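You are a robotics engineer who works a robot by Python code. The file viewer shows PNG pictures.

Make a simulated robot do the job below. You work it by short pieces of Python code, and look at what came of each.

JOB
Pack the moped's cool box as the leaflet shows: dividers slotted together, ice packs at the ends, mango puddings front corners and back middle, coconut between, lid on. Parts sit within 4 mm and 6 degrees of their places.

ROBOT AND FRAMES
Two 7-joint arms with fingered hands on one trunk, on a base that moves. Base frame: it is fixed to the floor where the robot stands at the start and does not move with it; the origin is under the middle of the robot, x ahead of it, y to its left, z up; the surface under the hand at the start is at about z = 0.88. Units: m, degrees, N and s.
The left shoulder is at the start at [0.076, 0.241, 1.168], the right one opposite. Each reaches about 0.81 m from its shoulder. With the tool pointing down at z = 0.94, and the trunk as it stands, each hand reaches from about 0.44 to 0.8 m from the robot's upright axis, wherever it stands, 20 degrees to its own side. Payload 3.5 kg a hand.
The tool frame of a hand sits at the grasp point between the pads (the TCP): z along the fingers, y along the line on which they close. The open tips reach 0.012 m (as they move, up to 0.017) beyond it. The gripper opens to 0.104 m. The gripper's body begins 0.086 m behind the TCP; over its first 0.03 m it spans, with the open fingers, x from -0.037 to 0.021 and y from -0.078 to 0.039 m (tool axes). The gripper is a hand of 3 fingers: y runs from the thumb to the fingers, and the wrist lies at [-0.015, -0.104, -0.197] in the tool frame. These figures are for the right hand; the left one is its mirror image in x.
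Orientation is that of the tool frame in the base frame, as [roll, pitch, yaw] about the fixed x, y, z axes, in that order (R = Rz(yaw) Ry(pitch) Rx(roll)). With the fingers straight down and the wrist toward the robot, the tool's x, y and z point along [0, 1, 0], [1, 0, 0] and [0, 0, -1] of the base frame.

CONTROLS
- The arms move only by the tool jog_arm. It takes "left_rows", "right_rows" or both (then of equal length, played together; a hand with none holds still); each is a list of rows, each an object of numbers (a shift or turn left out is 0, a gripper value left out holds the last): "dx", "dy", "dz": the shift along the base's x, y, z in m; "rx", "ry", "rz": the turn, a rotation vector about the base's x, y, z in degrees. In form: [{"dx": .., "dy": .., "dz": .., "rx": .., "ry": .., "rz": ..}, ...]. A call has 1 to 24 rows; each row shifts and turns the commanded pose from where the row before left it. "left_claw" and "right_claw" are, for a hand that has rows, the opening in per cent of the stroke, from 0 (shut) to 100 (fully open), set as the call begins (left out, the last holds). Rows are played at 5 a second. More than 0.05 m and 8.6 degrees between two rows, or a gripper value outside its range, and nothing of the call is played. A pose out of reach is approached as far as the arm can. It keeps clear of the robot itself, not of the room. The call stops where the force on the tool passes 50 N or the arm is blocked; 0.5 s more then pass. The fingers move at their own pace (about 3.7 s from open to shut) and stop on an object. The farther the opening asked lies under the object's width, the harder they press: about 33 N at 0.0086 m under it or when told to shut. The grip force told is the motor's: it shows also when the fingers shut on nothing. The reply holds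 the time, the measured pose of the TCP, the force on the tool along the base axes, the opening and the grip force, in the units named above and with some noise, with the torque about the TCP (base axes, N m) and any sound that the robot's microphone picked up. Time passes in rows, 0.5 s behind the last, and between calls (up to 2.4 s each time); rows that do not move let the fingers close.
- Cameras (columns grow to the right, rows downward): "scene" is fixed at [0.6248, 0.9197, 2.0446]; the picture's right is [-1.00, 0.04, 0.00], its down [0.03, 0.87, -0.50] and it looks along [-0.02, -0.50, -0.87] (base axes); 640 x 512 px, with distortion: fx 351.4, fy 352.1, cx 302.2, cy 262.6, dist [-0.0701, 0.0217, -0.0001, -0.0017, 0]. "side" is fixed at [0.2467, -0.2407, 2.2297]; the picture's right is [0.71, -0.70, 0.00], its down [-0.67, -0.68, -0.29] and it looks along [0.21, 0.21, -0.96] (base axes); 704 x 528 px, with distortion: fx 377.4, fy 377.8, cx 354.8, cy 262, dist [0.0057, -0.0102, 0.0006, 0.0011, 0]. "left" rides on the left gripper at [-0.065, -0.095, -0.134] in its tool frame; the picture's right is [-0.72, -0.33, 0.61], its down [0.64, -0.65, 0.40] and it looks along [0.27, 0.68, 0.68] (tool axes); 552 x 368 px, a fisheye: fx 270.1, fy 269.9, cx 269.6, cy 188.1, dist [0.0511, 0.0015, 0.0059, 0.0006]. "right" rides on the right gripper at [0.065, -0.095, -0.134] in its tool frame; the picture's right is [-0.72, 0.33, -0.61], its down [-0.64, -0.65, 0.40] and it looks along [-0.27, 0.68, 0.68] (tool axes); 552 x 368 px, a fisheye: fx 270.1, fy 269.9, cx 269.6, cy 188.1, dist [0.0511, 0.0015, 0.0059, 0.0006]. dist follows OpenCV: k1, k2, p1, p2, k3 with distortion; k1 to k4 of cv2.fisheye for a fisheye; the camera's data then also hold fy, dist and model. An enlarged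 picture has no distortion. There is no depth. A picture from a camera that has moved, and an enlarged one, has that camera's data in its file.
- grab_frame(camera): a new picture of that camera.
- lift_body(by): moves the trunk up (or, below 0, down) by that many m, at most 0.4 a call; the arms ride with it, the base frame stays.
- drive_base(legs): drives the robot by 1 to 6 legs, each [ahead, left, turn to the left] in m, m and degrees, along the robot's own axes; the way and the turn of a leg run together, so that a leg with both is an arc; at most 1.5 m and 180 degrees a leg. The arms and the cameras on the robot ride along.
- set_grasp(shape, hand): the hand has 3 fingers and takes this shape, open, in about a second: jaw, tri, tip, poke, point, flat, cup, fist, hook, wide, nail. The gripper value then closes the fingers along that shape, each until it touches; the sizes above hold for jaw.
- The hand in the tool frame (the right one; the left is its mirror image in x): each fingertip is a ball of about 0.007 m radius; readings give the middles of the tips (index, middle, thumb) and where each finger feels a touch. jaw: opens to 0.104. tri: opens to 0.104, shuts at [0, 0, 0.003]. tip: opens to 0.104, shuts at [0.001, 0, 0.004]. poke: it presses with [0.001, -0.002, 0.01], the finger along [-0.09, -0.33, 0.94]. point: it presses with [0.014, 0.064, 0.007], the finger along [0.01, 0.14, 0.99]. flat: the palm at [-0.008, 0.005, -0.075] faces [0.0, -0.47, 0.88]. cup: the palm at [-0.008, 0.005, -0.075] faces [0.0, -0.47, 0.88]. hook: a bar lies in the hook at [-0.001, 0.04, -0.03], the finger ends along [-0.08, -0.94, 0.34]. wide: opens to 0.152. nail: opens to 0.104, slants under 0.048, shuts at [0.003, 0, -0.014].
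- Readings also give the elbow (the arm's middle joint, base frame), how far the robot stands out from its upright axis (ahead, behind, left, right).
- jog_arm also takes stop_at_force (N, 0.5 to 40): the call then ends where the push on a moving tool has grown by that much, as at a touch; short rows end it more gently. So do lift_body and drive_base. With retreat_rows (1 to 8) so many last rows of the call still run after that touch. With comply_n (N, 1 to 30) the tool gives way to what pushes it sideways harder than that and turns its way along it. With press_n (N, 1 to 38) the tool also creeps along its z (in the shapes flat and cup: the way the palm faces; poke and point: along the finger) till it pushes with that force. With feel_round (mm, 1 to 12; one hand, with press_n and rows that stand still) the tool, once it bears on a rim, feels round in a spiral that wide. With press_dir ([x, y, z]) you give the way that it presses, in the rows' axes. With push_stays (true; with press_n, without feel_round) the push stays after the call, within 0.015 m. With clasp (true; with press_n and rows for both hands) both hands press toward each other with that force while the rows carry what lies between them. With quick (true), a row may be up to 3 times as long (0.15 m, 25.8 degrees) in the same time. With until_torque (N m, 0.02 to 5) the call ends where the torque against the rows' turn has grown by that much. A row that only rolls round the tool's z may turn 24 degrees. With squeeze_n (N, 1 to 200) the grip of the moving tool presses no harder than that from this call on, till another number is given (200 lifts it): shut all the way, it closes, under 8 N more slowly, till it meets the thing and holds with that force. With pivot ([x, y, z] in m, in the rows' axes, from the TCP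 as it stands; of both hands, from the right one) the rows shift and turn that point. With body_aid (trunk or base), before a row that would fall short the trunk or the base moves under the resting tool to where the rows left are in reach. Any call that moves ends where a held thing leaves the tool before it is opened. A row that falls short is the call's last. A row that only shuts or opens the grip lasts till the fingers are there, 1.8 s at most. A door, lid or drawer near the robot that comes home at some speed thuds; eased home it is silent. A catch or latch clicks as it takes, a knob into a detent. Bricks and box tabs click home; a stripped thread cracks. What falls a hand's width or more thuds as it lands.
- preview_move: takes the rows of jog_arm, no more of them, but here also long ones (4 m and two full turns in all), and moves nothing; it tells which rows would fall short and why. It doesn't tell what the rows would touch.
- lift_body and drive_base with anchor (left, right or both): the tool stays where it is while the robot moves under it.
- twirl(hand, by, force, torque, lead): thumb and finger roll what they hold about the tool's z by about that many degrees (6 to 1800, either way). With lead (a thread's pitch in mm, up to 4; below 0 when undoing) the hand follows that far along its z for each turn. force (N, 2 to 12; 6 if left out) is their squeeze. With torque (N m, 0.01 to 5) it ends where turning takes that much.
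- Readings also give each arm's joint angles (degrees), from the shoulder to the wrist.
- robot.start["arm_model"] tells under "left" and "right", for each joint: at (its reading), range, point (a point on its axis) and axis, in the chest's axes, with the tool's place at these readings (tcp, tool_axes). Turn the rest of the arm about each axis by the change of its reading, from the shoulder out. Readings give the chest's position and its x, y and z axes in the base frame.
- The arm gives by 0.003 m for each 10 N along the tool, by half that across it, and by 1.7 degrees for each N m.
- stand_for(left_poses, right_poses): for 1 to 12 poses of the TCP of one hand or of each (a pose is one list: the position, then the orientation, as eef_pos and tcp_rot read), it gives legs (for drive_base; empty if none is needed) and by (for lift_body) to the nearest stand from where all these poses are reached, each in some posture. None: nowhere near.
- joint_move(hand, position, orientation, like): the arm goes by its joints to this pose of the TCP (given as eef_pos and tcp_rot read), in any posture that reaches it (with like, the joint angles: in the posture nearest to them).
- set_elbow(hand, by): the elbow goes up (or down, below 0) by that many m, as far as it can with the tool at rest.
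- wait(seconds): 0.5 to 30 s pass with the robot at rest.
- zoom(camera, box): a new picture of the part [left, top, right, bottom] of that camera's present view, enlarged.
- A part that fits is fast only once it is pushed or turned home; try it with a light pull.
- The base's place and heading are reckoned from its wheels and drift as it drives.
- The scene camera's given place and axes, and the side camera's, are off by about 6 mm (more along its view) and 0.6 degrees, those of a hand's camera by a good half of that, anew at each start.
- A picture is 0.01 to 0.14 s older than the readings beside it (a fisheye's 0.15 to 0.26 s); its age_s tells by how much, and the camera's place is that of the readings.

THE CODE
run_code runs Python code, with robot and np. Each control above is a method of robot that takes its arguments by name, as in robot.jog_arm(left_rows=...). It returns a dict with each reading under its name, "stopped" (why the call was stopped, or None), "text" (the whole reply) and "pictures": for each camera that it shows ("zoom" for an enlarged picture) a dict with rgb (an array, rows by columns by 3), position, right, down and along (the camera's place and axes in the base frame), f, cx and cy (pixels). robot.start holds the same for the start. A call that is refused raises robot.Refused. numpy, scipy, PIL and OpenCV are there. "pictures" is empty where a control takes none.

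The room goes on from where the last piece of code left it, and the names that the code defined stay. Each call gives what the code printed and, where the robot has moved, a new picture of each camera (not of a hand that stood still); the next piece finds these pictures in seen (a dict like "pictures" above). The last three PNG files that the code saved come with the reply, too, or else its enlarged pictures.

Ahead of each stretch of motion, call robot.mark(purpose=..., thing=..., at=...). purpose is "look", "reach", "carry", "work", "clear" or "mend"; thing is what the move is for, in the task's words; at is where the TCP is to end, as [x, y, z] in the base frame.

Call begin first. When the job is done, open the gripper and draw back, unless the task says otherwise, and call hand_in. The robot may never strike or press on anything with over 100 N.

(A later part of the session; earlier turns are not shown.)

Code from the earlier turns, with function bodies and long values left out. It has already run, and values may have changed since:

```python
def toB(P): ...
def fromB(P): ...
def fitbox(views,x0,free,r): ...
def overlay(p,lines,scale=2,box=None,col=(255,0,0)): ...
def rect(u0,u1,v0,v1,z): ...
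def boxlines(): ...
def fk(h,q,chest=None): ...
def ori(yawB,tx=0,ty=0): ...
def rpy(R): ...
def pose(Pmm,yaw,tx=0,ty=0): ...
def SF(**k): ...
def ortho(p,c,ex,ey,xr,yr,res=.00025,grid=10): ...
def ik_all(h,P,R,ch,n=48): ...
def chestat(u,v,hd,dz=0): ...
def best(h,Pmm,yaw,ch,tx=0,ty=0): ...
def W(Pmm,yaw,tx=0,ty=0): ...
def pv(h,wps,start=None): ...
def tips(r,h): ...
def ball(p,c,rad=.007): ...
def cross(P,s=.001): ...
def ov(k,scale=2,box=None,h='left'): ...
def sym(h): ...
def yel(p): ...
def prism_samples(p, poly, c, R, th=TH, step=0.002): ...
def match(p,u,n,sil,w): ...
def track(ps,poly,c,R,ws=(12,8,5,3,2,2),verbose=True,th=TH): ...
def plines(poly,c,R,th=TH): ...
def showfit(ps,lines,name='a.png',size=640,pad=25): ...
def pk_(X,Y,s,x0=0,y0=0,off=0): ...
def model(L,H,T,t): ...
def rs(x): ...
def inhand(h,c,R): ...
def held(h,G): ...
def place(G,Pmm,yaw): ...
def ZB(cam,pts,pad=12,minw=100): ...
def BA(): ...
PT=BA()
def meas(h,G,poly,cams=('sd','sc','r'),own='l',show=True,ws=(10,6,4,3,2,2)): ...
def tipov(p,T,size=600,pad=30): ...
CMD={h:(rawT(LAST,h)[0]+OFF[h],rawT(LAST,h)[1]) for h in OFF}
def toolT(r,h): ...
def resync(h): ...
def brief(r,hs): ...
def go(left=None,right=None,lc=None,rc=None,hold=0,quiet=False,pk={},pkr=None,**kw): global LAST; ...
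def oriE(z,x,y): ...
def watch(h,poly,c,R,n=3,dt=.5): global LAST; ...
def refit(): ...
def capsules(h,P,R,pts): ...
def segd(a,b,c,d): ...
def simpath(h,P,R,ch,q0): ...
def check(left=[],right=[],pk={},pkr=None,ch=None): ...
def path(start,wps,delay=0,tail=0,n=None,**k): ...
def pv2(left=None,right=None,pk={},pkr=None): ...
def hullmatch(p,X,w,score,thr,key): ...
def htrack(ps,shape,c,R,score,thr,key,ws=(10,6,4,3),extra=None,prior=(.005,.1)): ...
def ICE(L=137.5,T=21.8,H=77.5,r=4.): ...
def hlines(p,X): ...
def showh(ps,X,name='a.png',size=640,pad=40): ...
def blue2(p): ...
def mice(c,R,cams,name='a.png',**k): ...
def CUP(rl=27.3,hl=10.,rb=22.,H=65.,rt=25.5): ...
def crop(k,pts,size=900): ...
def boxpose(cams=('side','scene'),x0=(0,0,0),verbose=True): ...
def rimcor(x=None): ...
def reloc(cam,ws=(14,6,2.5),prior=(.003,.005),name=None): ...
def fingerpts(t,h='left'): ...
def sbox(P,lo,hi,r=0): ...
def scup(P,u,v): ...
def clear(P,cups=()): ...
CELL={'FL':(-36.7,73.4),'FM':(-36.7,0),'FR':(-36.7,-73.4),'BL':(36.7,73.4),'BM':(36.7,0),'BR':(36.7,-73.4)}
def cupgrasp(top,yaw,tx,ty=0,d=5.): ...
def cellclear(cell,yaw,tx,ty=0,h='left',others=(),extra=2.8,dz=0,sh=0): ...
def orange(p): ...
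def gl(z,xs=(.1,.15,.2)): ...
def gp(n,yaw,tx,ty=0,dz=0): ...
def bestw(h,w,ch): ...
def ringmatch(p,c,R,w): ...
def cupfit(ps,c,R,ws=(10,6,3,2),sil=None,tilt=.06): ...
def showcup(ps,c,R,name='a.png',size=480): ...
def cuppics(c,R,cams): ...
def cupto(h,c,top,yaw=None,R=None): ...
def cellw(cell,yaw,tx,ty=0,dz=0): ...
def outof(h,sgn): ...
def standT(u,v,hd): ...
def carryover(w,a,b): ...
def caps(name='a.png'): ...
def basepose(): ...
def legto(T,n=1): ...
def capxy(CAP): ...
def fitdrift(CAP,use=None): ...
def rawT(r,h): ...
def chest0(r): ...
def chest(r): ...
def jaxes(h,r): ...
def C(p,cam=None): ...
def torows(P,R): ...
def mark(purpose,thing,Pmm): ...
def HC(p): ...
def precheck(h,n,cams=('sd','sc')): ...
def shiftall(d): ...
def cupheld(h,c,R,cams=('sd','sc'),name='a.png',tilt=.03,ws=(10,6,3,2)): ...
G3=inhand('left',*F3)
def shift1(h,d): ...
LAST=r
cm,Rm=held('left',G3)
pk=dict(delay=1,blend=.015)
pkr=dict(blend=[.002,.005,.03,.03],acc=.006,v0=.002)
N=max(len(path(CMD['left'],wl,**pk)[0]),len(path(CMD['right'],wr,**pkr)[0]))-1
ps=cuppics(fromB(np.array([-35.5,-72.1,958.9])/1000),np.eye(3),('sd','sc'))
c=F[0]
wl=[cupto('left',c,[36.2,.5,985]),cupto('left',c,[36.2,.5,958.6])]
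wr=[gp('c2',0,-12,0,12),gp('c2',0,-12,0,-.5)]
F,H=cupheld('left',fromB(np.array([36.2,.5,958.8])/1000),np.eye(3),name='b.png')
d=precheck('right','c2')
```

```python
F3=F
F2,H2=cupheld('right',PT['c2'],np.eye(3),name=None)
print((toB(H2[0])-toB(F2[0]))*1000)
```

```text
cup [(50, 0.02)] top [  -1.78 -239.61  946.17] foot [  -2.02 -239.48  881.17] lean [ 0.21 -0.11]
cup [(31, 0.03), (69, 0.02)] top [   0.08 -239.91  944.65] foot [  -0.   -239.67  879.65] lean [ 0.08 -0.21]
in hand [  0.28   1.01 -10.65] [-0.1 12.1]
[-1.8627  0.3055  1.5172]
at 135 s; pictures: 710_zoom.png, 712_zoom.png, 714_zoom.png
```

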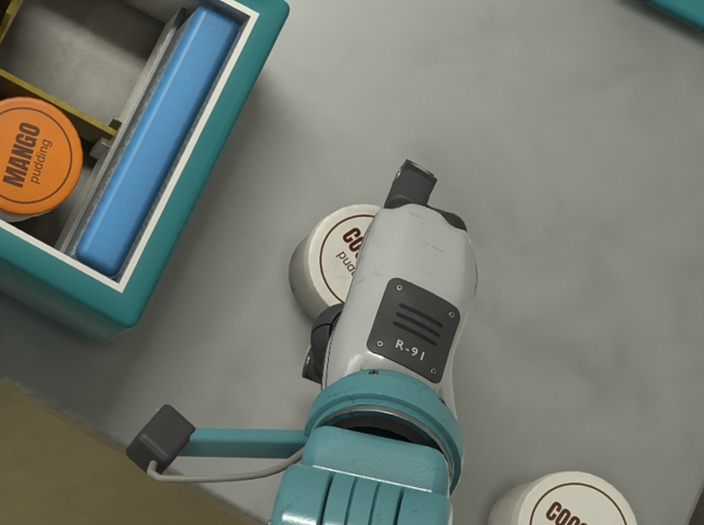

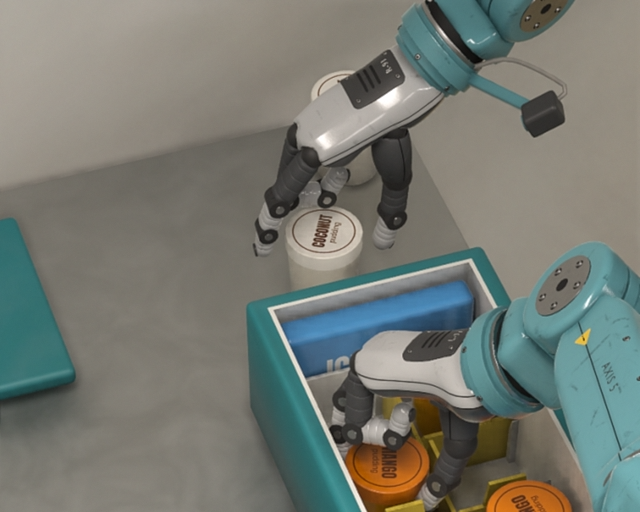

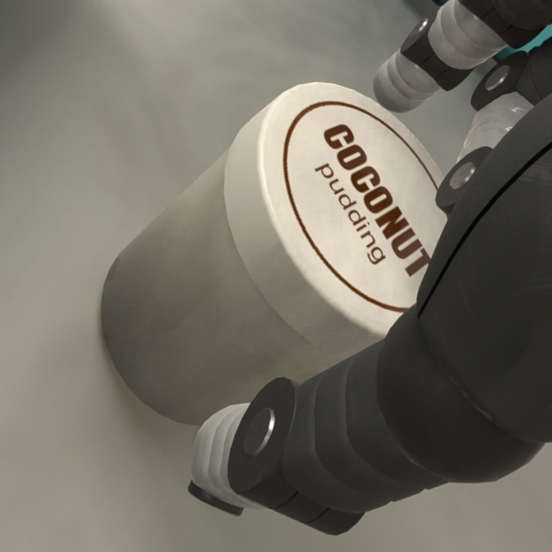

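```python
mark('reach','coconut pudding',toB(CMD['right'][0])*1000)
go(left=[cupto('left',F3[0],[36.6,.5,958.5])],right=[],rc=0,hold=1,squeeze_n=11,pk=dict(acc=.004))
F2,H2=cupheld('right',PT['c2'],np.eye(3));G4=inhand('right',*F2)
F3,H=cupheld('left',fromB(np.array([36.6,.5,958.8])/1000),np.eye(3),name='b.png')
```

```text
rows 2
left cmd [ 38.2   1.8 951.6] read-cmd [0.8 0.6 0.1] fk-cmd [-0.6 -0.1  0.4] ang [-48.9   8.3  -8.5] 0.14 F [ 0.1 -0.   1.2] T [ 0.03  0.   -0.01] w 0.0495 gf 11.2 
   q [104.5, -0.8, -103.0, 88.9, 49.3, -61.2, 68.4] elb [ -30.  361. 1193.] tips [[-0.2, 32.3, 4.3], [9.4, -2.5, -58.5], [0.6, -33.2, 2.0]]
right cmd [  -0.5 -239.9  935.5] read-cmd [ 0.7 -0.   2.4] fk-cmd [-0.  -0.   3.2] ang [  0.1   0.  -12.2] 0.24 F [ 0.8 -0.1  0.3] T [-0.04 -0.03 -0.03] w 0.06 gf 0.1 
   q [77.0, 78.2, -76.1, 106.8, 66.4, -36.8, 22.8] elb [-437. -290. 1140.] tips [[0.2, 36.1, 3.8], [-8.8, -3.4, -47.8], [-0.4, -37.5, 2.8]]
t 136.0 stopped: None {'left_touch': [[0.0003, 0.0267, 0.0033], None, [-0.0003, -0.0284, 0.0034]]}
cup [(53, 0.03)] top [  -1.42 -238.63  945.22] foot [  -1.71 -238.53  880.23] lean [ 0.25 -0.09]
cup [(30, 0.03), (68, 0.02)] top [  -0.55 -239.93  944.64] foot [  -0.57 -239.71  879.64] lean [ 0.02 -0.2 ]
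in hand [ 1.26  1.16 -9.66] [-0.1 12.2]
cup [(50, 0.07)] top [ 37.04   3.6  960.64] foot [ 36.92   3.82 895.64] lean [ 0.11 -0.19]
cup [(14, 0.11), (54, 0.01)] top [ 36.97   0.5  959.03] foot [ 37.12   1.   894.03] lean [-0.14 -0.44]
in hand [ 1.65 -0.79 -9.12] [8.2 8.5]
at 136 s; pictures: scene, right, side, a.png, b.png
```

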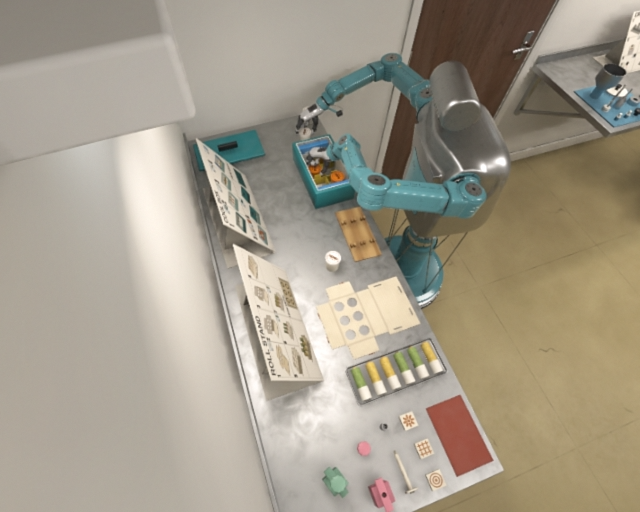

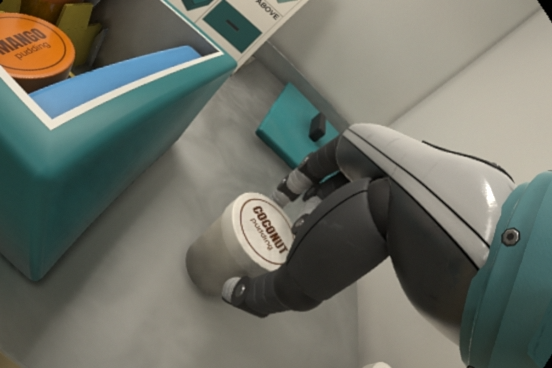

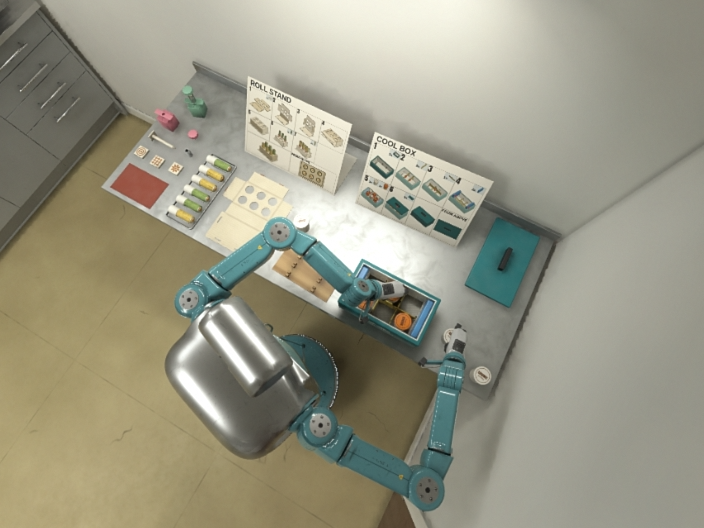

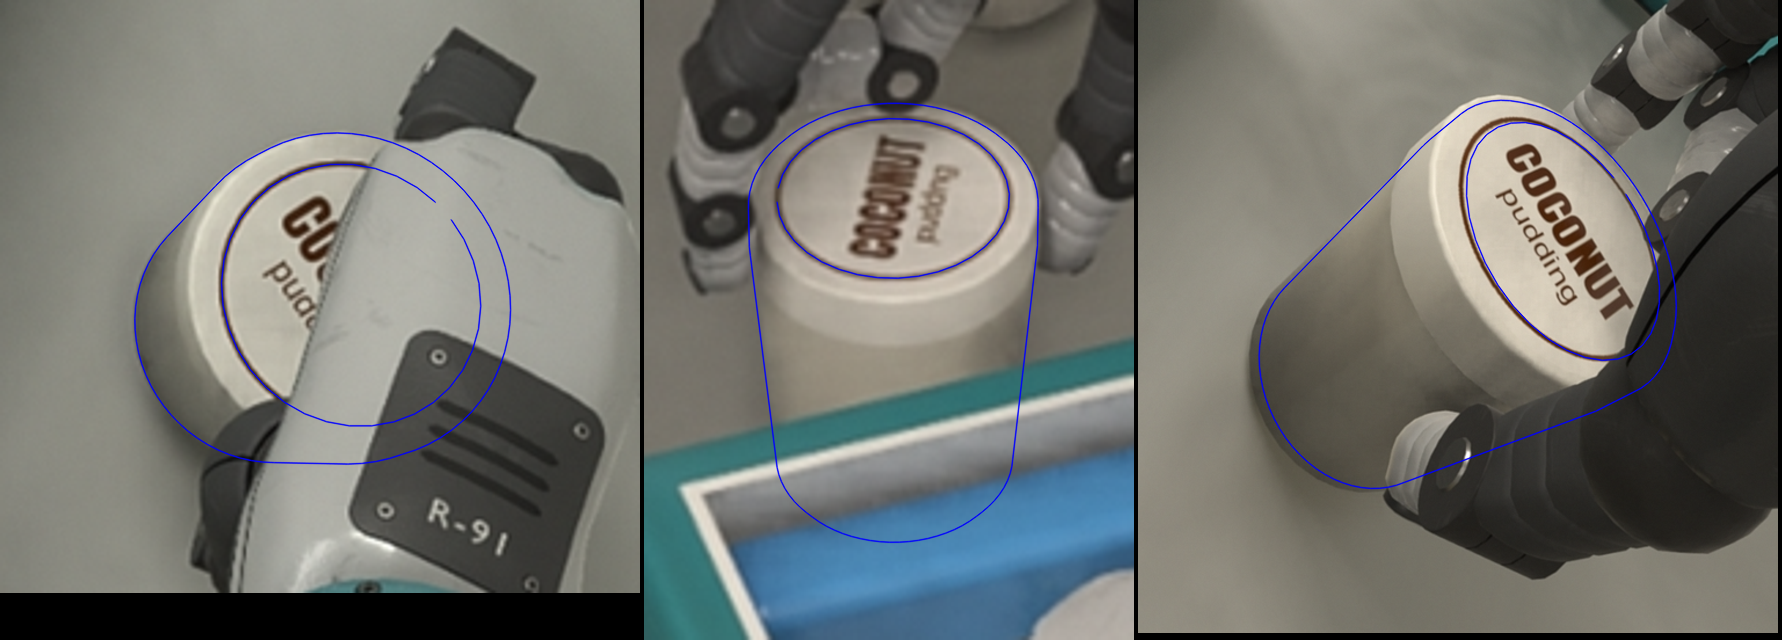

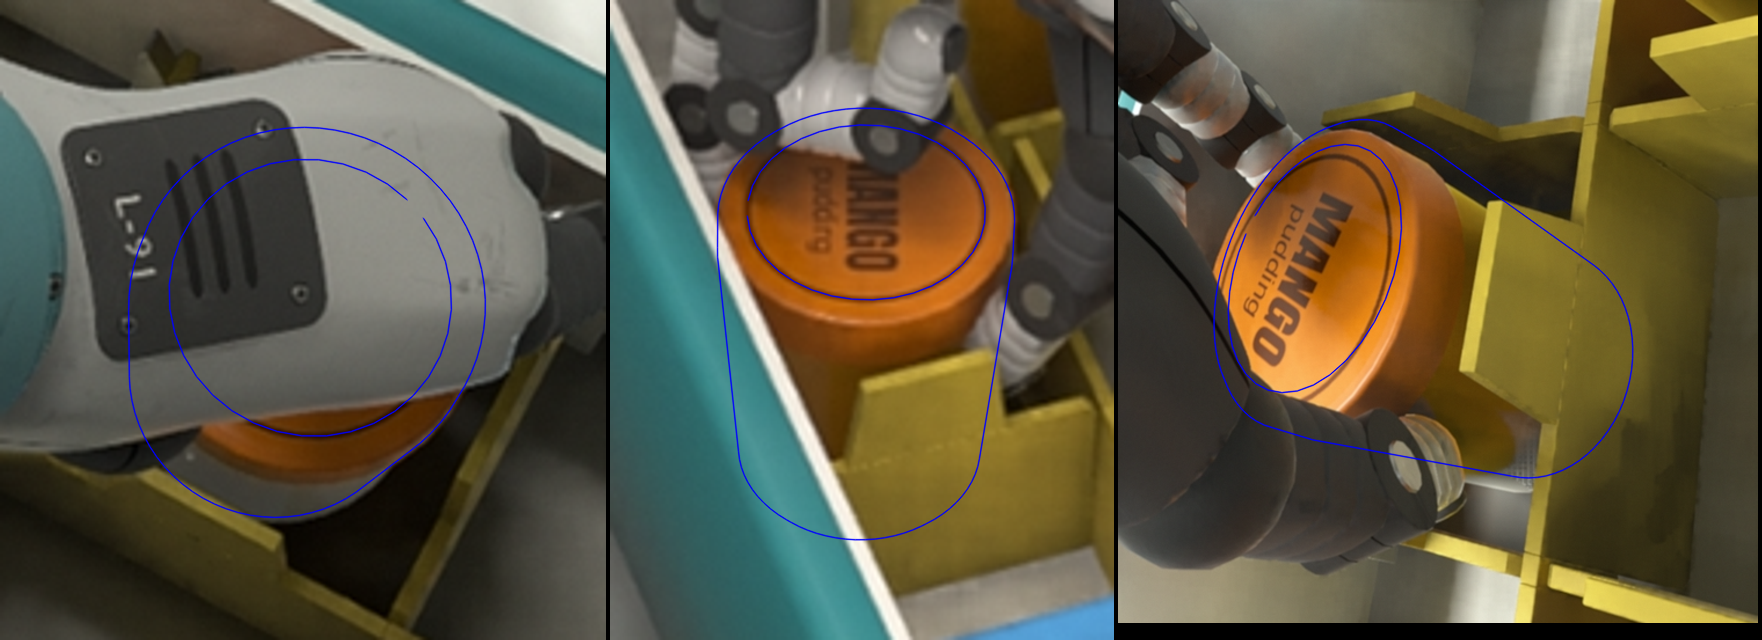

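```python
mark('clear','mango pudding',toB(outof('left',-1)[-1][0])*1000)
go(left=[],right=[],lc=56,hold=1)
F2,H2=cupheld('right',PT['c2'],np.eye(3));G4=inhand('right',*F2)
F3,H=cupheld('left',fromB(np.array([36.6,.5,958.8])/1000),np.eye(3),name='b.png')
for yw in(-10,-20,-30,-40,-49): print(yw,[ (round(b[0]),b[1].round()) for b in [bestw('left',gp('c1',yw,-12),chest(LAST))]])
print('BR',[(y,tx,np.round(cellclear('BR',y,tx,0,'left',('BM','FR','FM')),1)) for y in(-45,-49,-53) for tx in(-10,-12,-14)])
print('BL',[(y,np.round(cellclear('BL',y,-12,0,'right',('BM','FL')),1)) for y in(45,47,49,51,53)])
print(bestw('right',cellw('BL',49,-12),chest(LAST)),bestw('left',cellw('BR',-49,-12),chest(LAST)))
```

```text
rows 1
left cmd [ 38.2   1.8 951.6] read-cmd [ 0.7  0.6 -0.2] fk-cmd [-0.4 -0.4  0.6] ang [-48.9   8.3  -8.5] 0.14 F [ 0.  -0.2  0.5] T [0.   0.   0.01] w 0.0585 gf 0.1 
   q [104.5, -0.8, -103.0, 88.9, 49.2, -61.2, 68.5] elb [ -29.  363. 1190.] tips [[0.9, 35.8, 3.6], [8.4, -4.6, -50.2], [0.0, -38.1, 3.4]]
right cmd [  -0.5 -239.9  935.5] read-cmd [ 0.5 -0.1  2.4] fk-cmd [-0.1  0.1  3.1] ang [  0.1   0.  -12.1] 0.16 F [ 0.   0.3 -0.1] T [-0.01 -0.01  0.04] w 0.0498 gf 10.9 
   q [77.0, 78.2, -76.1, 106.8, 66.5, -36.8, 22.7] elb [-437. -290. 1140.] tips [[-0.6, 31.1, 3.9], [-9.3, -3.7, -57.4], [0.1, -33.7, 2.4]]
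t 137.6 stopped: None {'right_touch': [[-0.0008, 0.0274, 0.0031], None, [0.0016, -0.0287, 0.0039]]}
cup [(53, 0.12)] top [  -2.91 -238.76  945.56] foot [  -2.11 -238.83  880.56] lean [-0.71  0.06]
cup [(30, 0.02), (72, 0.0)] top [  -1.5  -240.02  944.96] foot [  -0.57 -240.01  879.96] lean [-0.81 -0.01]
in hand [  1.13  -0.23 -10.29] [ 0.1 11.2]
cup [(51, 0.12)] top [ 37.26   3.57 960.99] foot [ 37.13   3.73 895.99] lean [ 0.12 -0.14]
cup [(14, 0.14), (55, 0.02)] top [ 37.     0.43 959.07] foot [ 37.27   0.71 894.07] lean [-0.23 -0.25]
in hand [ 1.84 -0.58 -9.41] [8.2 8.5]
-10 [(13, array([ 28.,  -9.,  19., 131.,  -2., -99., -18.]))]
-20 [(15, array([  26.,    4.,   17.,  129.,   16., -100.,  -14.]))]
-30 [(18, array([ 24.,  16.,  14., 126.,  33., -96., -10.]))]
-40 [(22, array([ 23.,  29.,  10., 122.,  49., -88., -11.]))]
-49 [(27, array([ 24.,  35.,   8., 117.,  60., -85., -17.]))]
Traceback (most recent call last):
  File "code90", line 6, in <module>
    print('BR',[(y,tx,np.round(cellclear('BR',y,tx,0,'left',('BM','FR','FM')),1)) for y in(-45,-49,-53) for tx in(-10,-12,-14)])
                      ~~~~~~~~^^^^^^^^^^^^^^^^^^^^^^^^^^^^^^^^^^^^^^^^^^^^^^^^^^
numpy._core._exceptions._UFuncNoLoopError: ufunc 'multiply' did not contain a loop with signature matching types (dtype('<U32'), dtype('float64')) -> None
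at 138 s; pictures: scene, right, left, side, a.png, b.png
```

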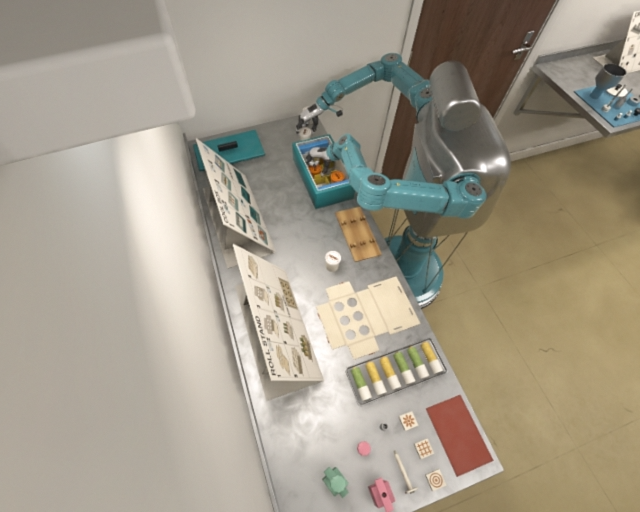

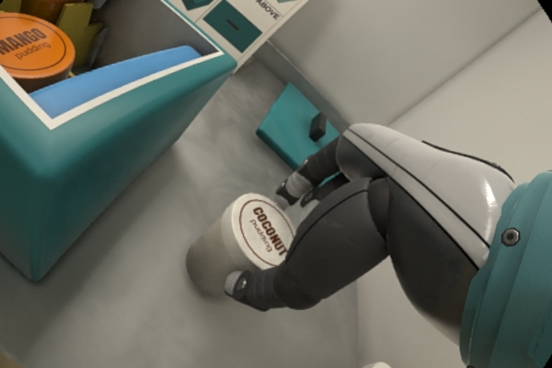

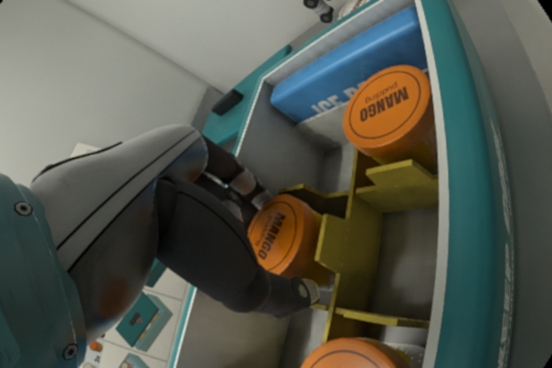

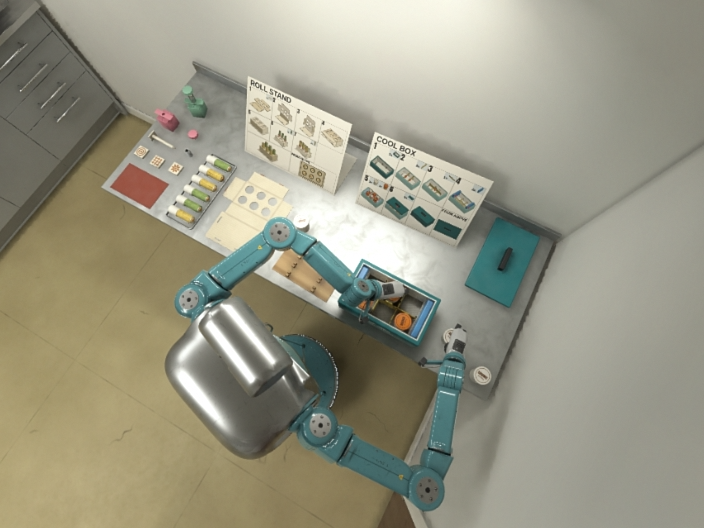

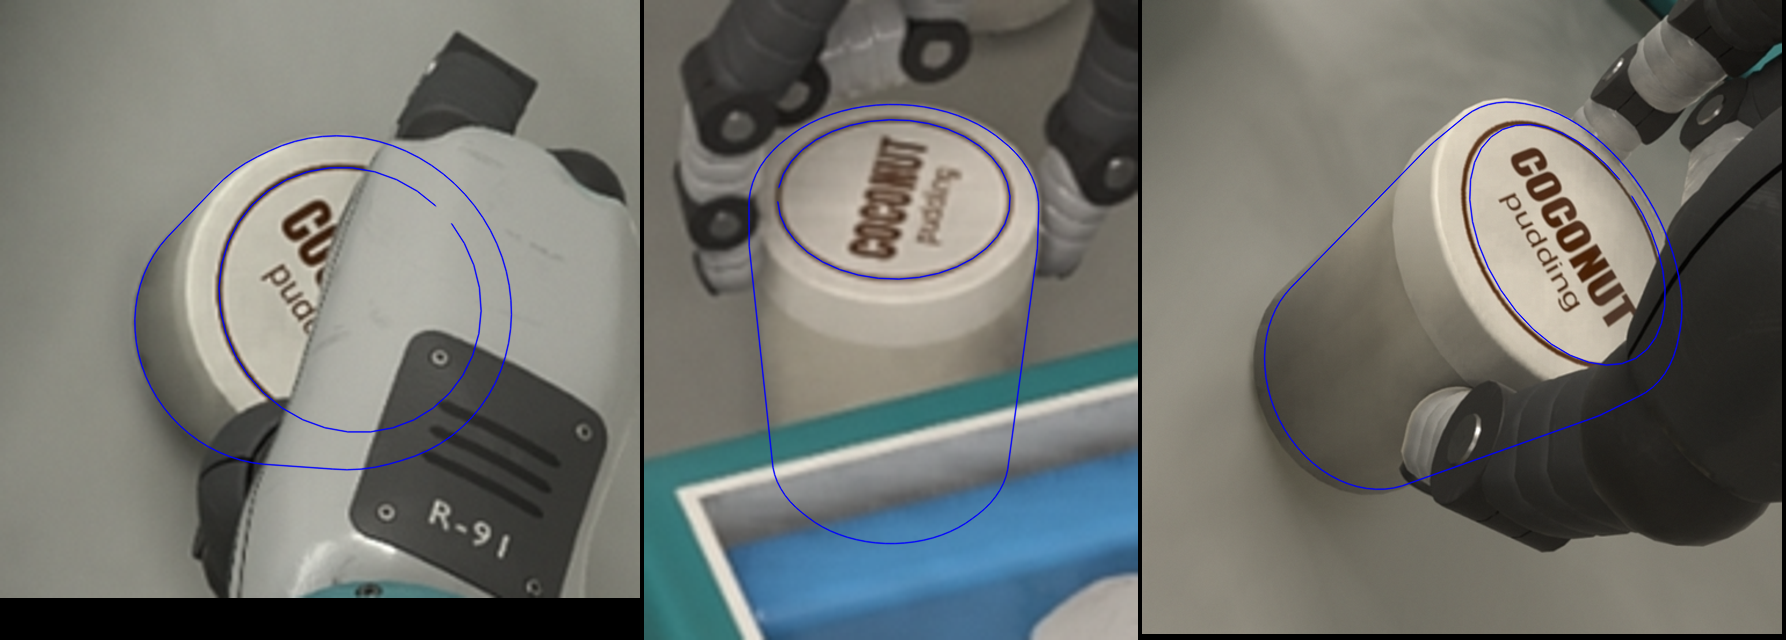

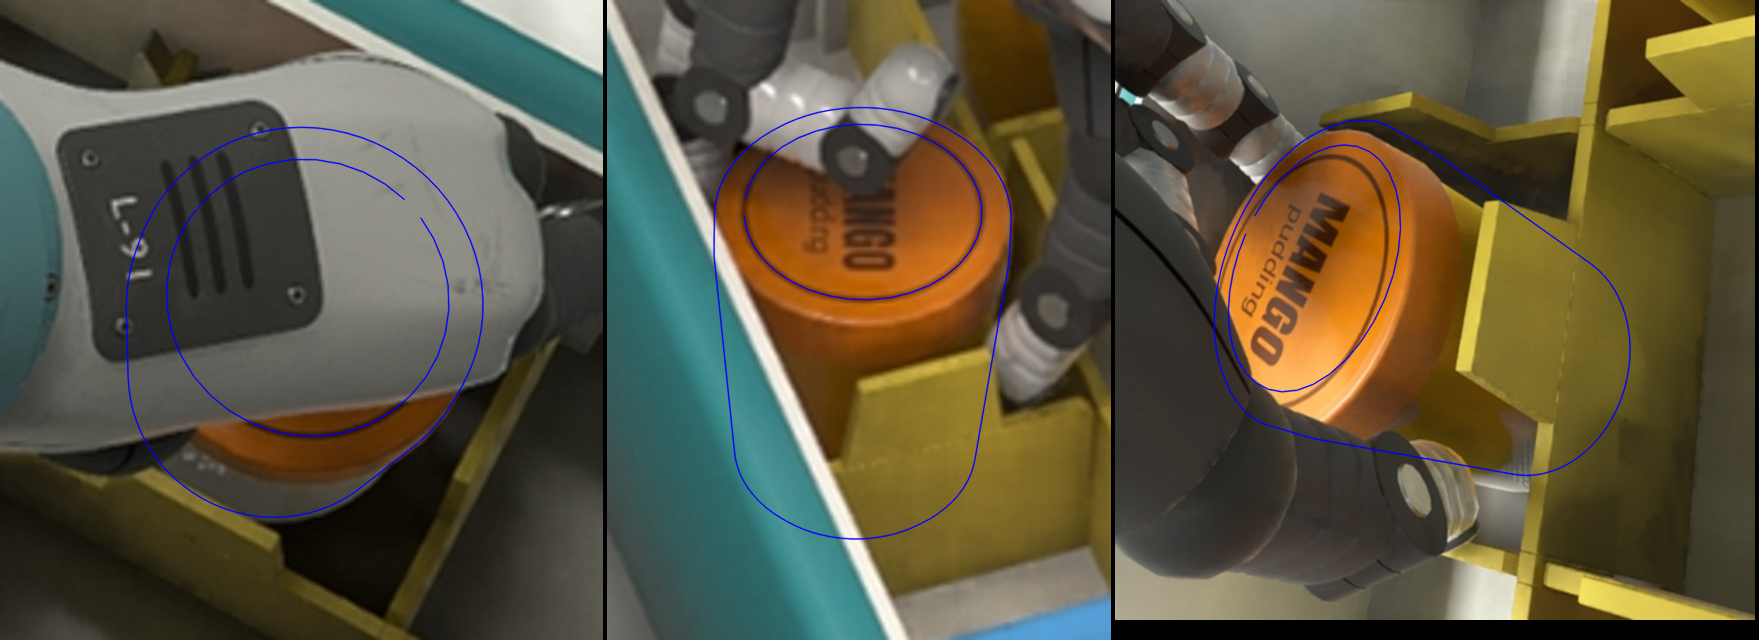

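```python
for y in(-45,-49,-53):
    for tx in(-10,-12,-14): print('BR',y,tx,cellclear('BR',y,tx,0,'left',('BM','FR','FM')))
for y in(45,47,49,51,53): print('BL',y,cellclear('BL',y,-11.3,0,'right',('BM','FL')))
print(bestw('right',cellw('BL',49,-12),chest(LAST)),bestw('left',cellw('BR',-49,-12),chest(LAST)))
c,R=F2
wl=outof('left',-1)+[gp('c1',-45,-12,0,110),gp('c1',-45,-12,0,38)]
wr=[cupto('right',c,[0,-240,1068]),cupto('right',c,[36,72.5,1070],49,R),cupto('right',c,[36,72.5,1007],49,R)]
pk=dict(blend=[.002,.005,.03,.03],acc=.008,v0=.002,tail=2);pkr=dict(blend=[.03,.015],delay=1,acc=.008)
check(left=wl,right=wr,pk=pk,pkr=pkr);pv2(wl,wr,pk,pkr)
def showrows(wl,wr,pk,pkr):
    N=max(len(path(CMD['left'],wl,**pk)[0]),len(path(CMD['right'],wr,**pkr)[0]))-1
    print(np.c_[[toB(p)*1000 for p in path(CMD['left'],wl,**pk,n=N)[0]],[toB(p)*1000 for p in path(CMD['right'],wr,**pkr,n=N)[0]]].round(1))
showrows(wl,wr,pk,pkr)
```

```text
BR -45 -10 [(np.float64(4.9), 'long'), (np.float64(-0.7), 'wall')]
BR -45 -12 [(np.float64(3.5), 'long'), (np.float64(-0.3), 'wall')]
BR -45 -14 [(np.float64(2.6), 'short'), (np.float64(0.1), 'wall')]
BR -49 -10 [(np.float64(3.7), 'short'), (np.float64(0.4), 'pack')]
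BR -49 -12 [(np.float64(2.3), 'short'), (np.float64(0.9), 'pack')]
BR -49 -14 [(np.float64(1.3), 'short'), (np.float64(1.3), 'pack')]
BR -53 -10 [(np.float64(2.6), 'short'), (np.float64(-1.1), 'pack')]
BR -53 -12 [(np.float64(1.1), 'short'), (np.float64(-0.6), 'pack')]
BR -53 -14 [(np.float64(-0.2), 'short'), (np.float64(-0.2), 'pack')]
BL 45 [(np.float64(4.0), 'long'), (np.float64(-0.5), 'wall')]
BL 47 [(np.float64(3.5), 'short'), (np.float64(0.5), 'wall')]
BL 49 [(np.float64(2.8), 'short'), (np.float64(0.7), 'pack')]
BL 51 [(np.float64(2.2), 'short'), (np.float64(-0.1), 'pack')]
BL 53 [(np.float64(1.6), 'short'), (np.float64(-0.8), 'pack')]
(np.float64(36.72875038335866), array([ 100.3243,   43.6701, -100.8157,  107.2712,   87.9706,  -31.2556,   -0.0512]), array([ 0.3375, -0.4414,  1.1691])) (np.float64(13.446071904624603), array([ 91.6817,  -9.5539, -90.3054,  71.2925,  42.3476, -57.7121,  59.3485]), array([0.3737, 0.1504, 1.1317]))
0 gap 159 (8, 8) wall 84 margins 22 38 elbows [ -25.  367. 1185.] [-420. -292. 1134.]
1 gap 160 (8, 8) wall 84 margins 22 38 elbows [ -25.  368. 1189.] [-420. -292. 1134.]
2 gap 162 (8, 8) wall 84 margins 23 38 elbows [ -25.  370. 1199.] [-420. -292. 1138.]
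3 gap 164 (8, 8) wall 83 margins 23 37 elbows [ -26.  372. 1213.] [-420. -293. 1143.]
4 gap 166 (8, 8) wall 83 margins 24 37 elbows [ -29.  375. 1232.] [-420. -293. 1151.]
5 gap 188 (8, 8) wall 82 margins 28 37 elbows [ -26.  397. 1250.] [-420. -294. 1162.]
6 gap 228 (8, 8) wall 82 margins 36 37 elbows [ -19.  441. 1253.] [-418. -294. 1160.]
7 gap 265 (8, 8) wall 83 margins 34 36 elbows [ -17.  487. 1252.] [-411. -293. 1163.]
8 gap 288 (6, 6) wall 84 margins 28 35 elbows [ -21.  533. 1247.] [-399. -292. 1156.]
9 gap 292 (6, 6) wall 86 margins 24 34 elbows [ -32.  578. 1240.] [-383. -290. 1148.]
10 gap 296 (6, 6) wall 91 margins 21 32 elbows [ -50.  622. 1229.] [-364. -285. 1141.]
11 gap 300 (6, 6) wall 97 margins 19 32 elbows [ -73.  660. 1215.] [-342. -279. 1134.]
12 gap 305 (6, 6) wall 106 margins 19 32 elbows [-101.  693. 1201.] [-319. -270. 1128.]
13 gap 310 (6, 6) wall 119 margins 20 32 elbows [-128.  718. 1186.] [-294. -257. 1122.]
14 gap 309 (6, 6) wall 134 margins 23 34 elbows [-154.  734. 1189.] [-268. -242. 1116.]
15 gap 292 (6, 6) wall 152 margins 24 36 elbows [-163.  740. 1177.] [-245. -224. 1110.]
16 gap 274 (6, 6) wall 161 margins 23 37 elbows [-164.  741. 1170.] [-234. -215. 1111.]
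17 gap 271 (6, 6) wall 162 margins 24 37 elbows [-163.  740. 1165.] [-238. -214. 1097.]
18 gap 269 (6, 6) wall 163 margins 24 36 elbows [-163.  740. 1163.] [-242. -213. 1086.]
19 gap 268 (6, 6) wall 163 margins 24 36 elbows [-163.  740. 1163.] [-244. -213. 1079.]
20 gap 267 (6, 6) wall 163 margins 24 36 elbows [-163.  740. 1163.] [-246. -213. 1076.]
20 ['every row is in reach']
[[  38.2    1.8  951.6   -0.5 -239.9  935.5]
 [  37.8    2.2  957.3   -0.5 -239.9  935.5]
 [  35.8    4.6  970.2   -0.5 -239.9  941.6]
 [  35.     5.5  991.    -0.3 -239.9  953.1]
 [  34.     6.8 1019.4   -0.1 -239.9  970. ]
 [  36.9   27.2 1045.5    0.1 -239.9  992.4]
 [  45.2   69.1 1046.5    0.5 -239.9 1020.3]
 [  53.7  112.  1046.4    1.8 -232.  1051.6]
 [  62.3  155.  1046.4    5.  -203.8 1058.8]
 [  70.8  197.9 1046.3    9.2 -166.8 1059. ]
 [  79.4  240.9 1046.2   13.4 -129.9 1059.3]
 [  87.9  283.8 1046.2   17.6  -92.9 1059.5]
 [  96.5  326.7 1046.1   21.8  -56.  1059.7]
 [ 104.9  369.4 1046.    26.   -19.1 1060. ]
 [ 112.3  406.4 1043.7   30.1   17.8 1060.2]
 [ 115.3  421.6 1019.7   33.9   50.9 1060.4]
 [ 115.4  421.8  996.9   36.2   71.4 1054.2]
 [ 115.4  421.8  981.6   36.4   73.2 1032. ]
 [ 115.4  421.8  973.9   36.4   73.2 1015.1]
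 [ 115.4  421.8  973.9   36.4   73.2 1003.6]
 [ 115.4  421.8  973.9   36.4   73.2  997.6]]
at 138 s; pictures: scene, side
```

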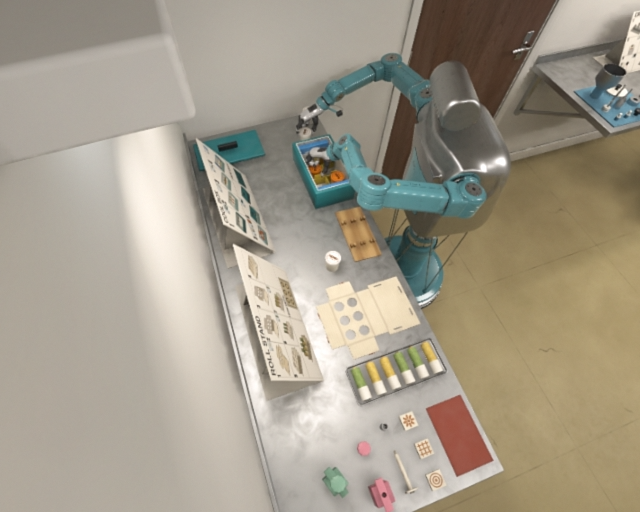

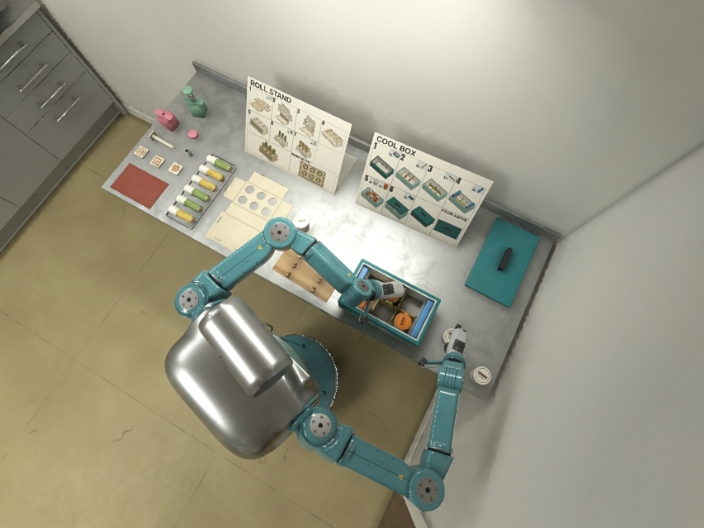

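```python
mark('carry','coconut pudding',[36.4,73.2,949.5])
go(left=wl,right=wr,pk=pk,pkr=pkr)
F,H=cupheld('right',*held('right',G4),name='b.png')
d=precheck('left','c1')
def seat(cell,cams=('sd','sc')):
    c=fromB(np.array([*CELL[cell],958.9])/1000);ps=cuppics(c,np.eye(3),cams);print(cell,end=' ');return cupfit(ps,c,np.eye(3),tilt=.02)
seat('BM');boxpose()
```

```text
rows 20
left cmd [115.4 421.8 973.9] read-cmd [ 0.4 -0.3  0.7] fk-cmd [ 0.5 -1.   0.4] ang [-45.1   0.1 -12.1] 0.16 F [-0.5 -0.6 -0.2] T [0.02 0.   0.03] w 0.0585 gf 0.1 
   q [106.1, 81.7, -102.4, 120.8, 77.0, -36.6, 14.6] elb [-164.  739. 1168.] tips [[0.9, 35.8, 3.6], [9.2, -3.9, -47.4], [0.0, -38.1, 3.4]]
right cmd [ 36.4  73.2 997.6] read-cmd [-0.9  0.2  1.7] fk-cmd [-1.5  0.4  2.1] ang [ 48.8   0.  -11.1] 0.19 F [-1.   0.4  0. ] T [-0.03 -0.   -0.01] w 0.0495 gf 11.0 
   q [87.2, 43.1, -74.1, 108.6, 84.1, -51.9, 0.3] elb [-263. -234. 1130.] tips [[-0.6, 31.1, 3.9], [-9.1, -2.4, -58.1], [0.1, -33.7, 2.4]]
t 142.2 stopped: None {'right_touch': [[-0.0013, 0.0279, 0.003], None, [0.0001, -0.028, 0.0037]]}
cup [(53, 0.12)] top [  34.3    72.29 1007.22] foot [ 35.1   71.9  942.23] lean [-0.7   0.34]
cup [(26, 0.03), (41, 0.03)] top [  33.32   72.73 1006.55] foot [ 34.5   71.91 941.57] lean [-1.04  0.73]
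in hand [ 1.01 -0.17 -9.88] [ 0.7 10.9]
cup seen from hand minus map (B) [1.2 2.  0. ] 22.92 0.36
BM cup [(5, 0.19), (38, 0.01)] top [ 35.39  -3.78 954.5 ] foot [ 34.9   -3.88 889.5 ] lean [0.43 0.09]
box du,dv,dyaw [-0.08  0.04 -0.01] 1050 0.2
at 142 s; pictures: scene, right, left, side, b.png, a.png
```

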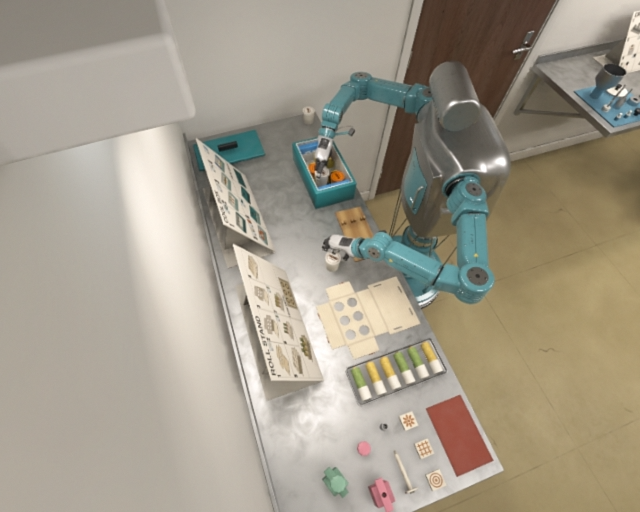

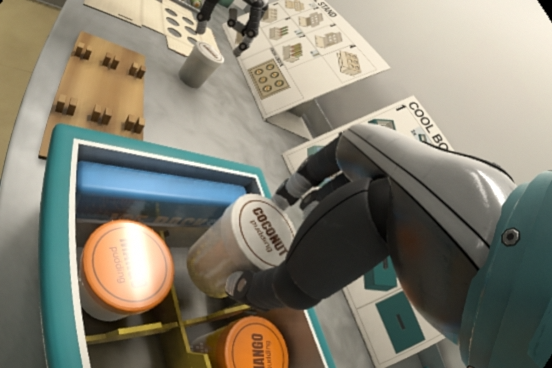

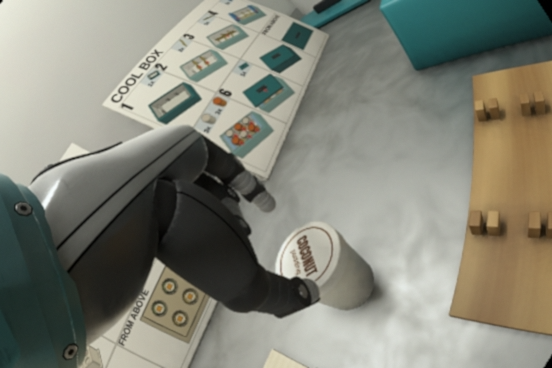

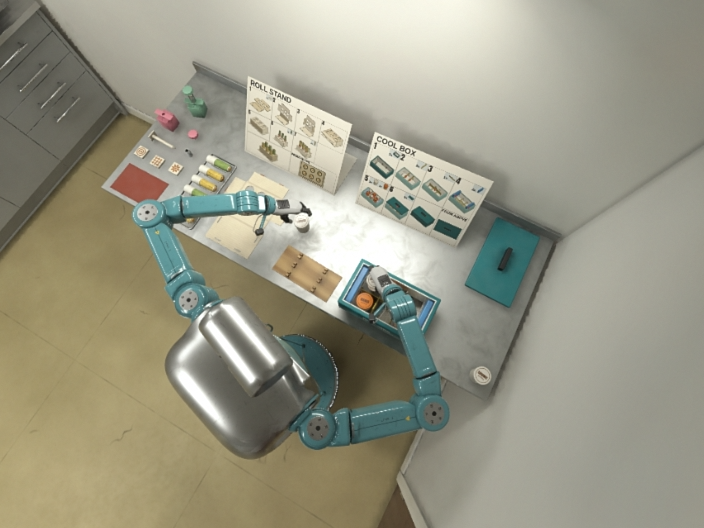

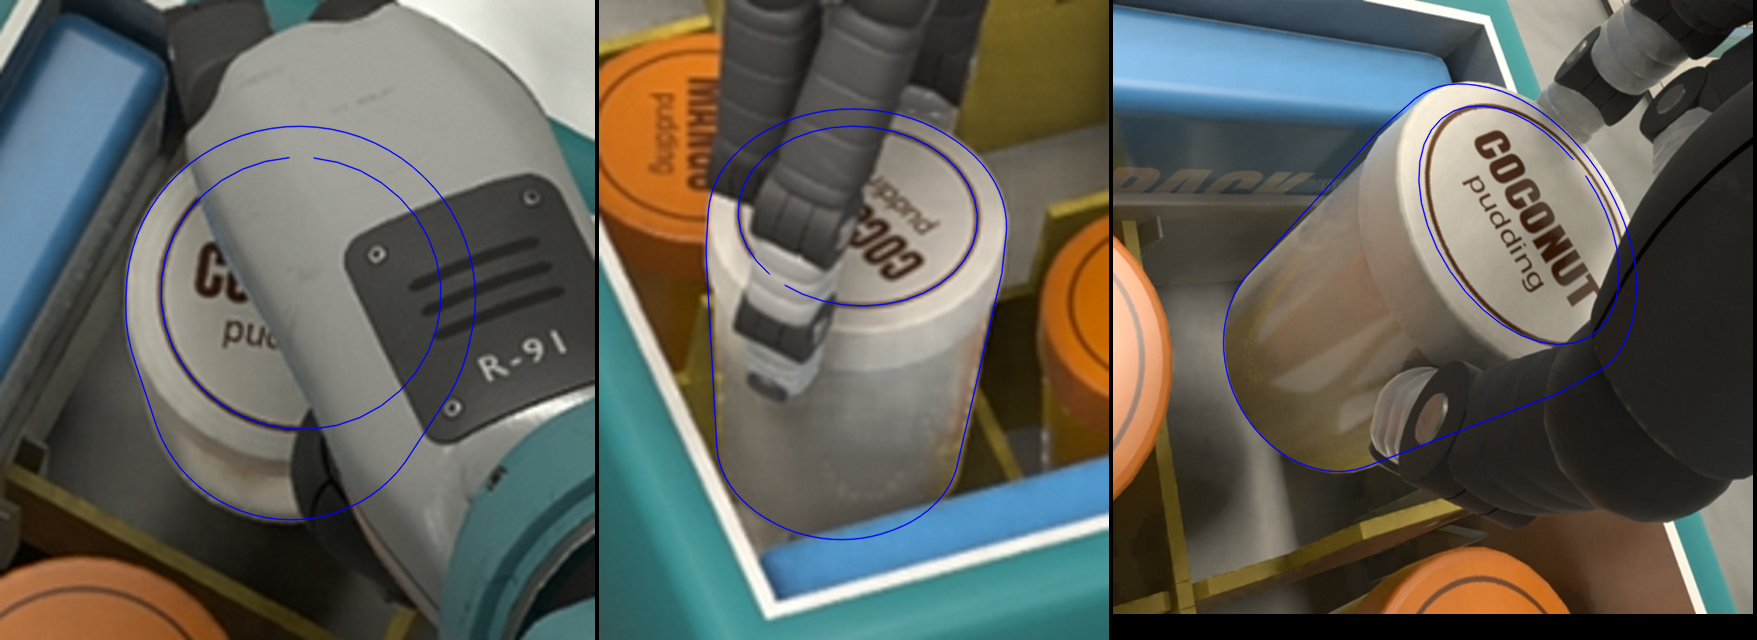

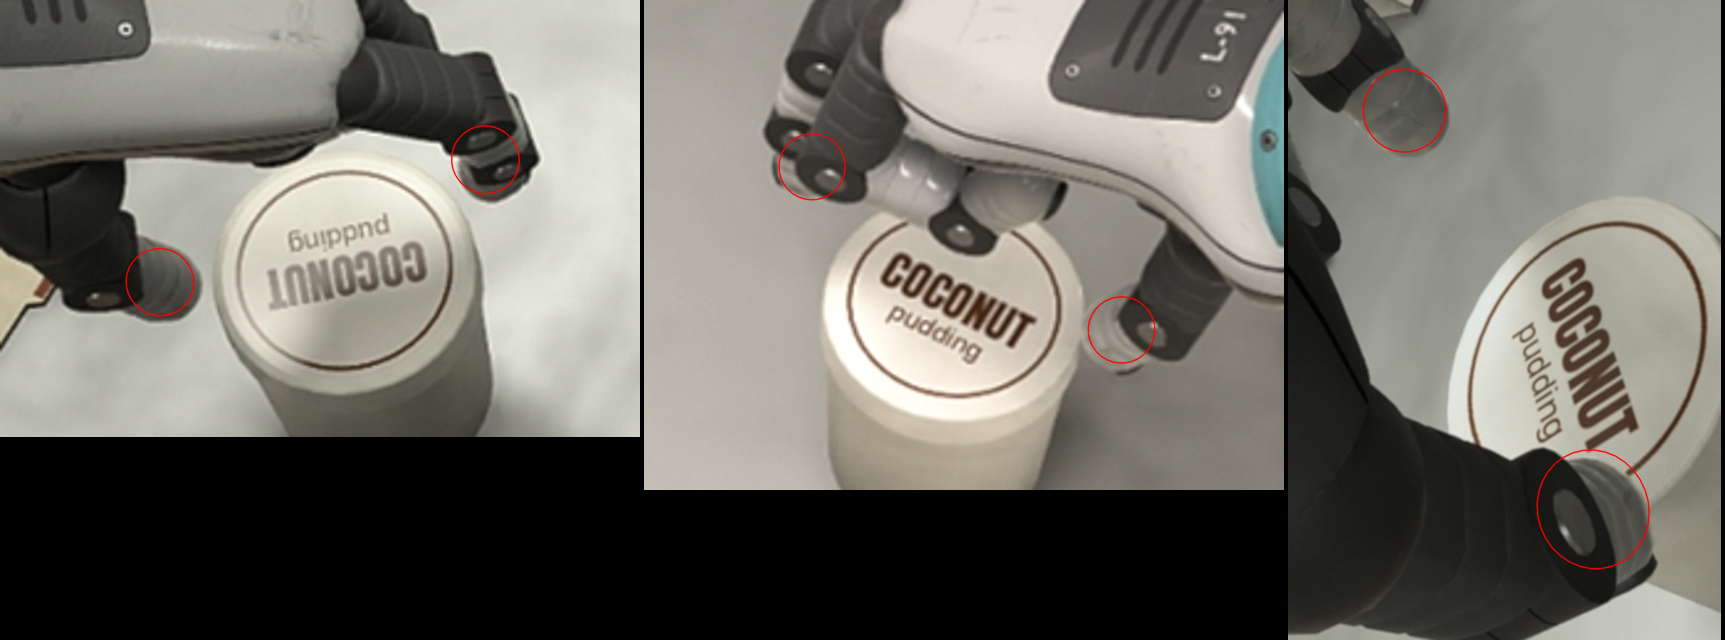

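```python
shift1('left',d)
c=F[0];R=H[1]
wr=[cupto('right',c,[35.5,72.4,988],48.5,R),cupto('right',c,[35.7,72.6,958.5],48.5,R)]
wl=[gp('c1',-45,-12,0,12),gp('c1',-45,-12,0,0)]
mark('carry','coconut pudding',toB(wr[-1][0])*1000)
go(left=wl,right=wr,lc=76,pkr=dict(acc=.004,vmax=.006,blend=.005,vend=.0015),pk=dict(acc=.004,vmax=.006,blend=.006,tail=1),stop_at_force=3)
F,H=cupheld('right',fromB(np.array([35.7,72.6,958.8])/1000),np.eye(3),name='b.png')
F2,H2=cupheld('left',PT['c1'],np.eye(3))
```

```text
rows 9
left cmd [115.4 421.8 935.9] read-cmd [ 0.5  1.  -0.8] fk-cmd [-0.5  1.2 -2.4] ang [-45.1   0.1 -12.1] 0.16 F [ 0.6 -0.1  0.2] T [-0.01  0.01  0.  ] w 0.078 gf 0.1 
   q [100.7, 81.0, -104.6, 119.3, 71.0, -30.6, 16.7] elb [-159.  738. 1162.] tips [[-0.4, 46.2, 4.6], [9.2, -3.9, -47.4], [0.2, -48.0, 2.7]]
right cmd [ 38.7  73.1 949.5] read-cmd [-0.2 -0.2  1.1] fk-cmd [-0.7 -0.1  0.7] ang [ 48.8   0.5 -10.9] 0.32 F [-1.4 -0.5  0.2] T [-0.    0.02  0.01] w 0.0495 gf 11.1 
   q [82.6, 42.9, -77.2, 106.7, 80.9, -46.9, -1.9] elb [-265. -227. 1108.] tips [[-0.6, 31.1, 3.9], [-9.1, -2.4, -58.1], [0.1, -33.7, 2.4]]
t 144.8 stopped: None {'right_touch': [[-0.001, 0.027, 0.0034], None, [-0.0002, -0.0281, 0.0029]]}
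cup [(53, 0.09)] top [ 36.69  72.05 959.28] foot [ 36.51  72.27 894.28] lean [ 0.17 -0.2 ]
cup [(26, 0.09), (39, 0.03)] top [ 36.03  72.   958.79] foot [ 35.59  72.54 893.79] lean [ 0.38 -0.47]
in hand [  0.95  -0.21 -10.02] [ 0.5 10.9]
cup [(51, 0.03)] top [114.65 421.25 947.4 ] foot [114.52 421.31 882.4 ] lean [ 0.11 -0.05]
cup [(48, 0.1), (40, 0.1)] top [115.97 421.3  944.92] foot [116.77 421.4  879.92] lean [-0.71 -0.08]
in hand [ -0.87   2.25 -11.23] [ 0. 12.]
at 145 s; pictures: scene, right, left, side, b.png, a.png
```

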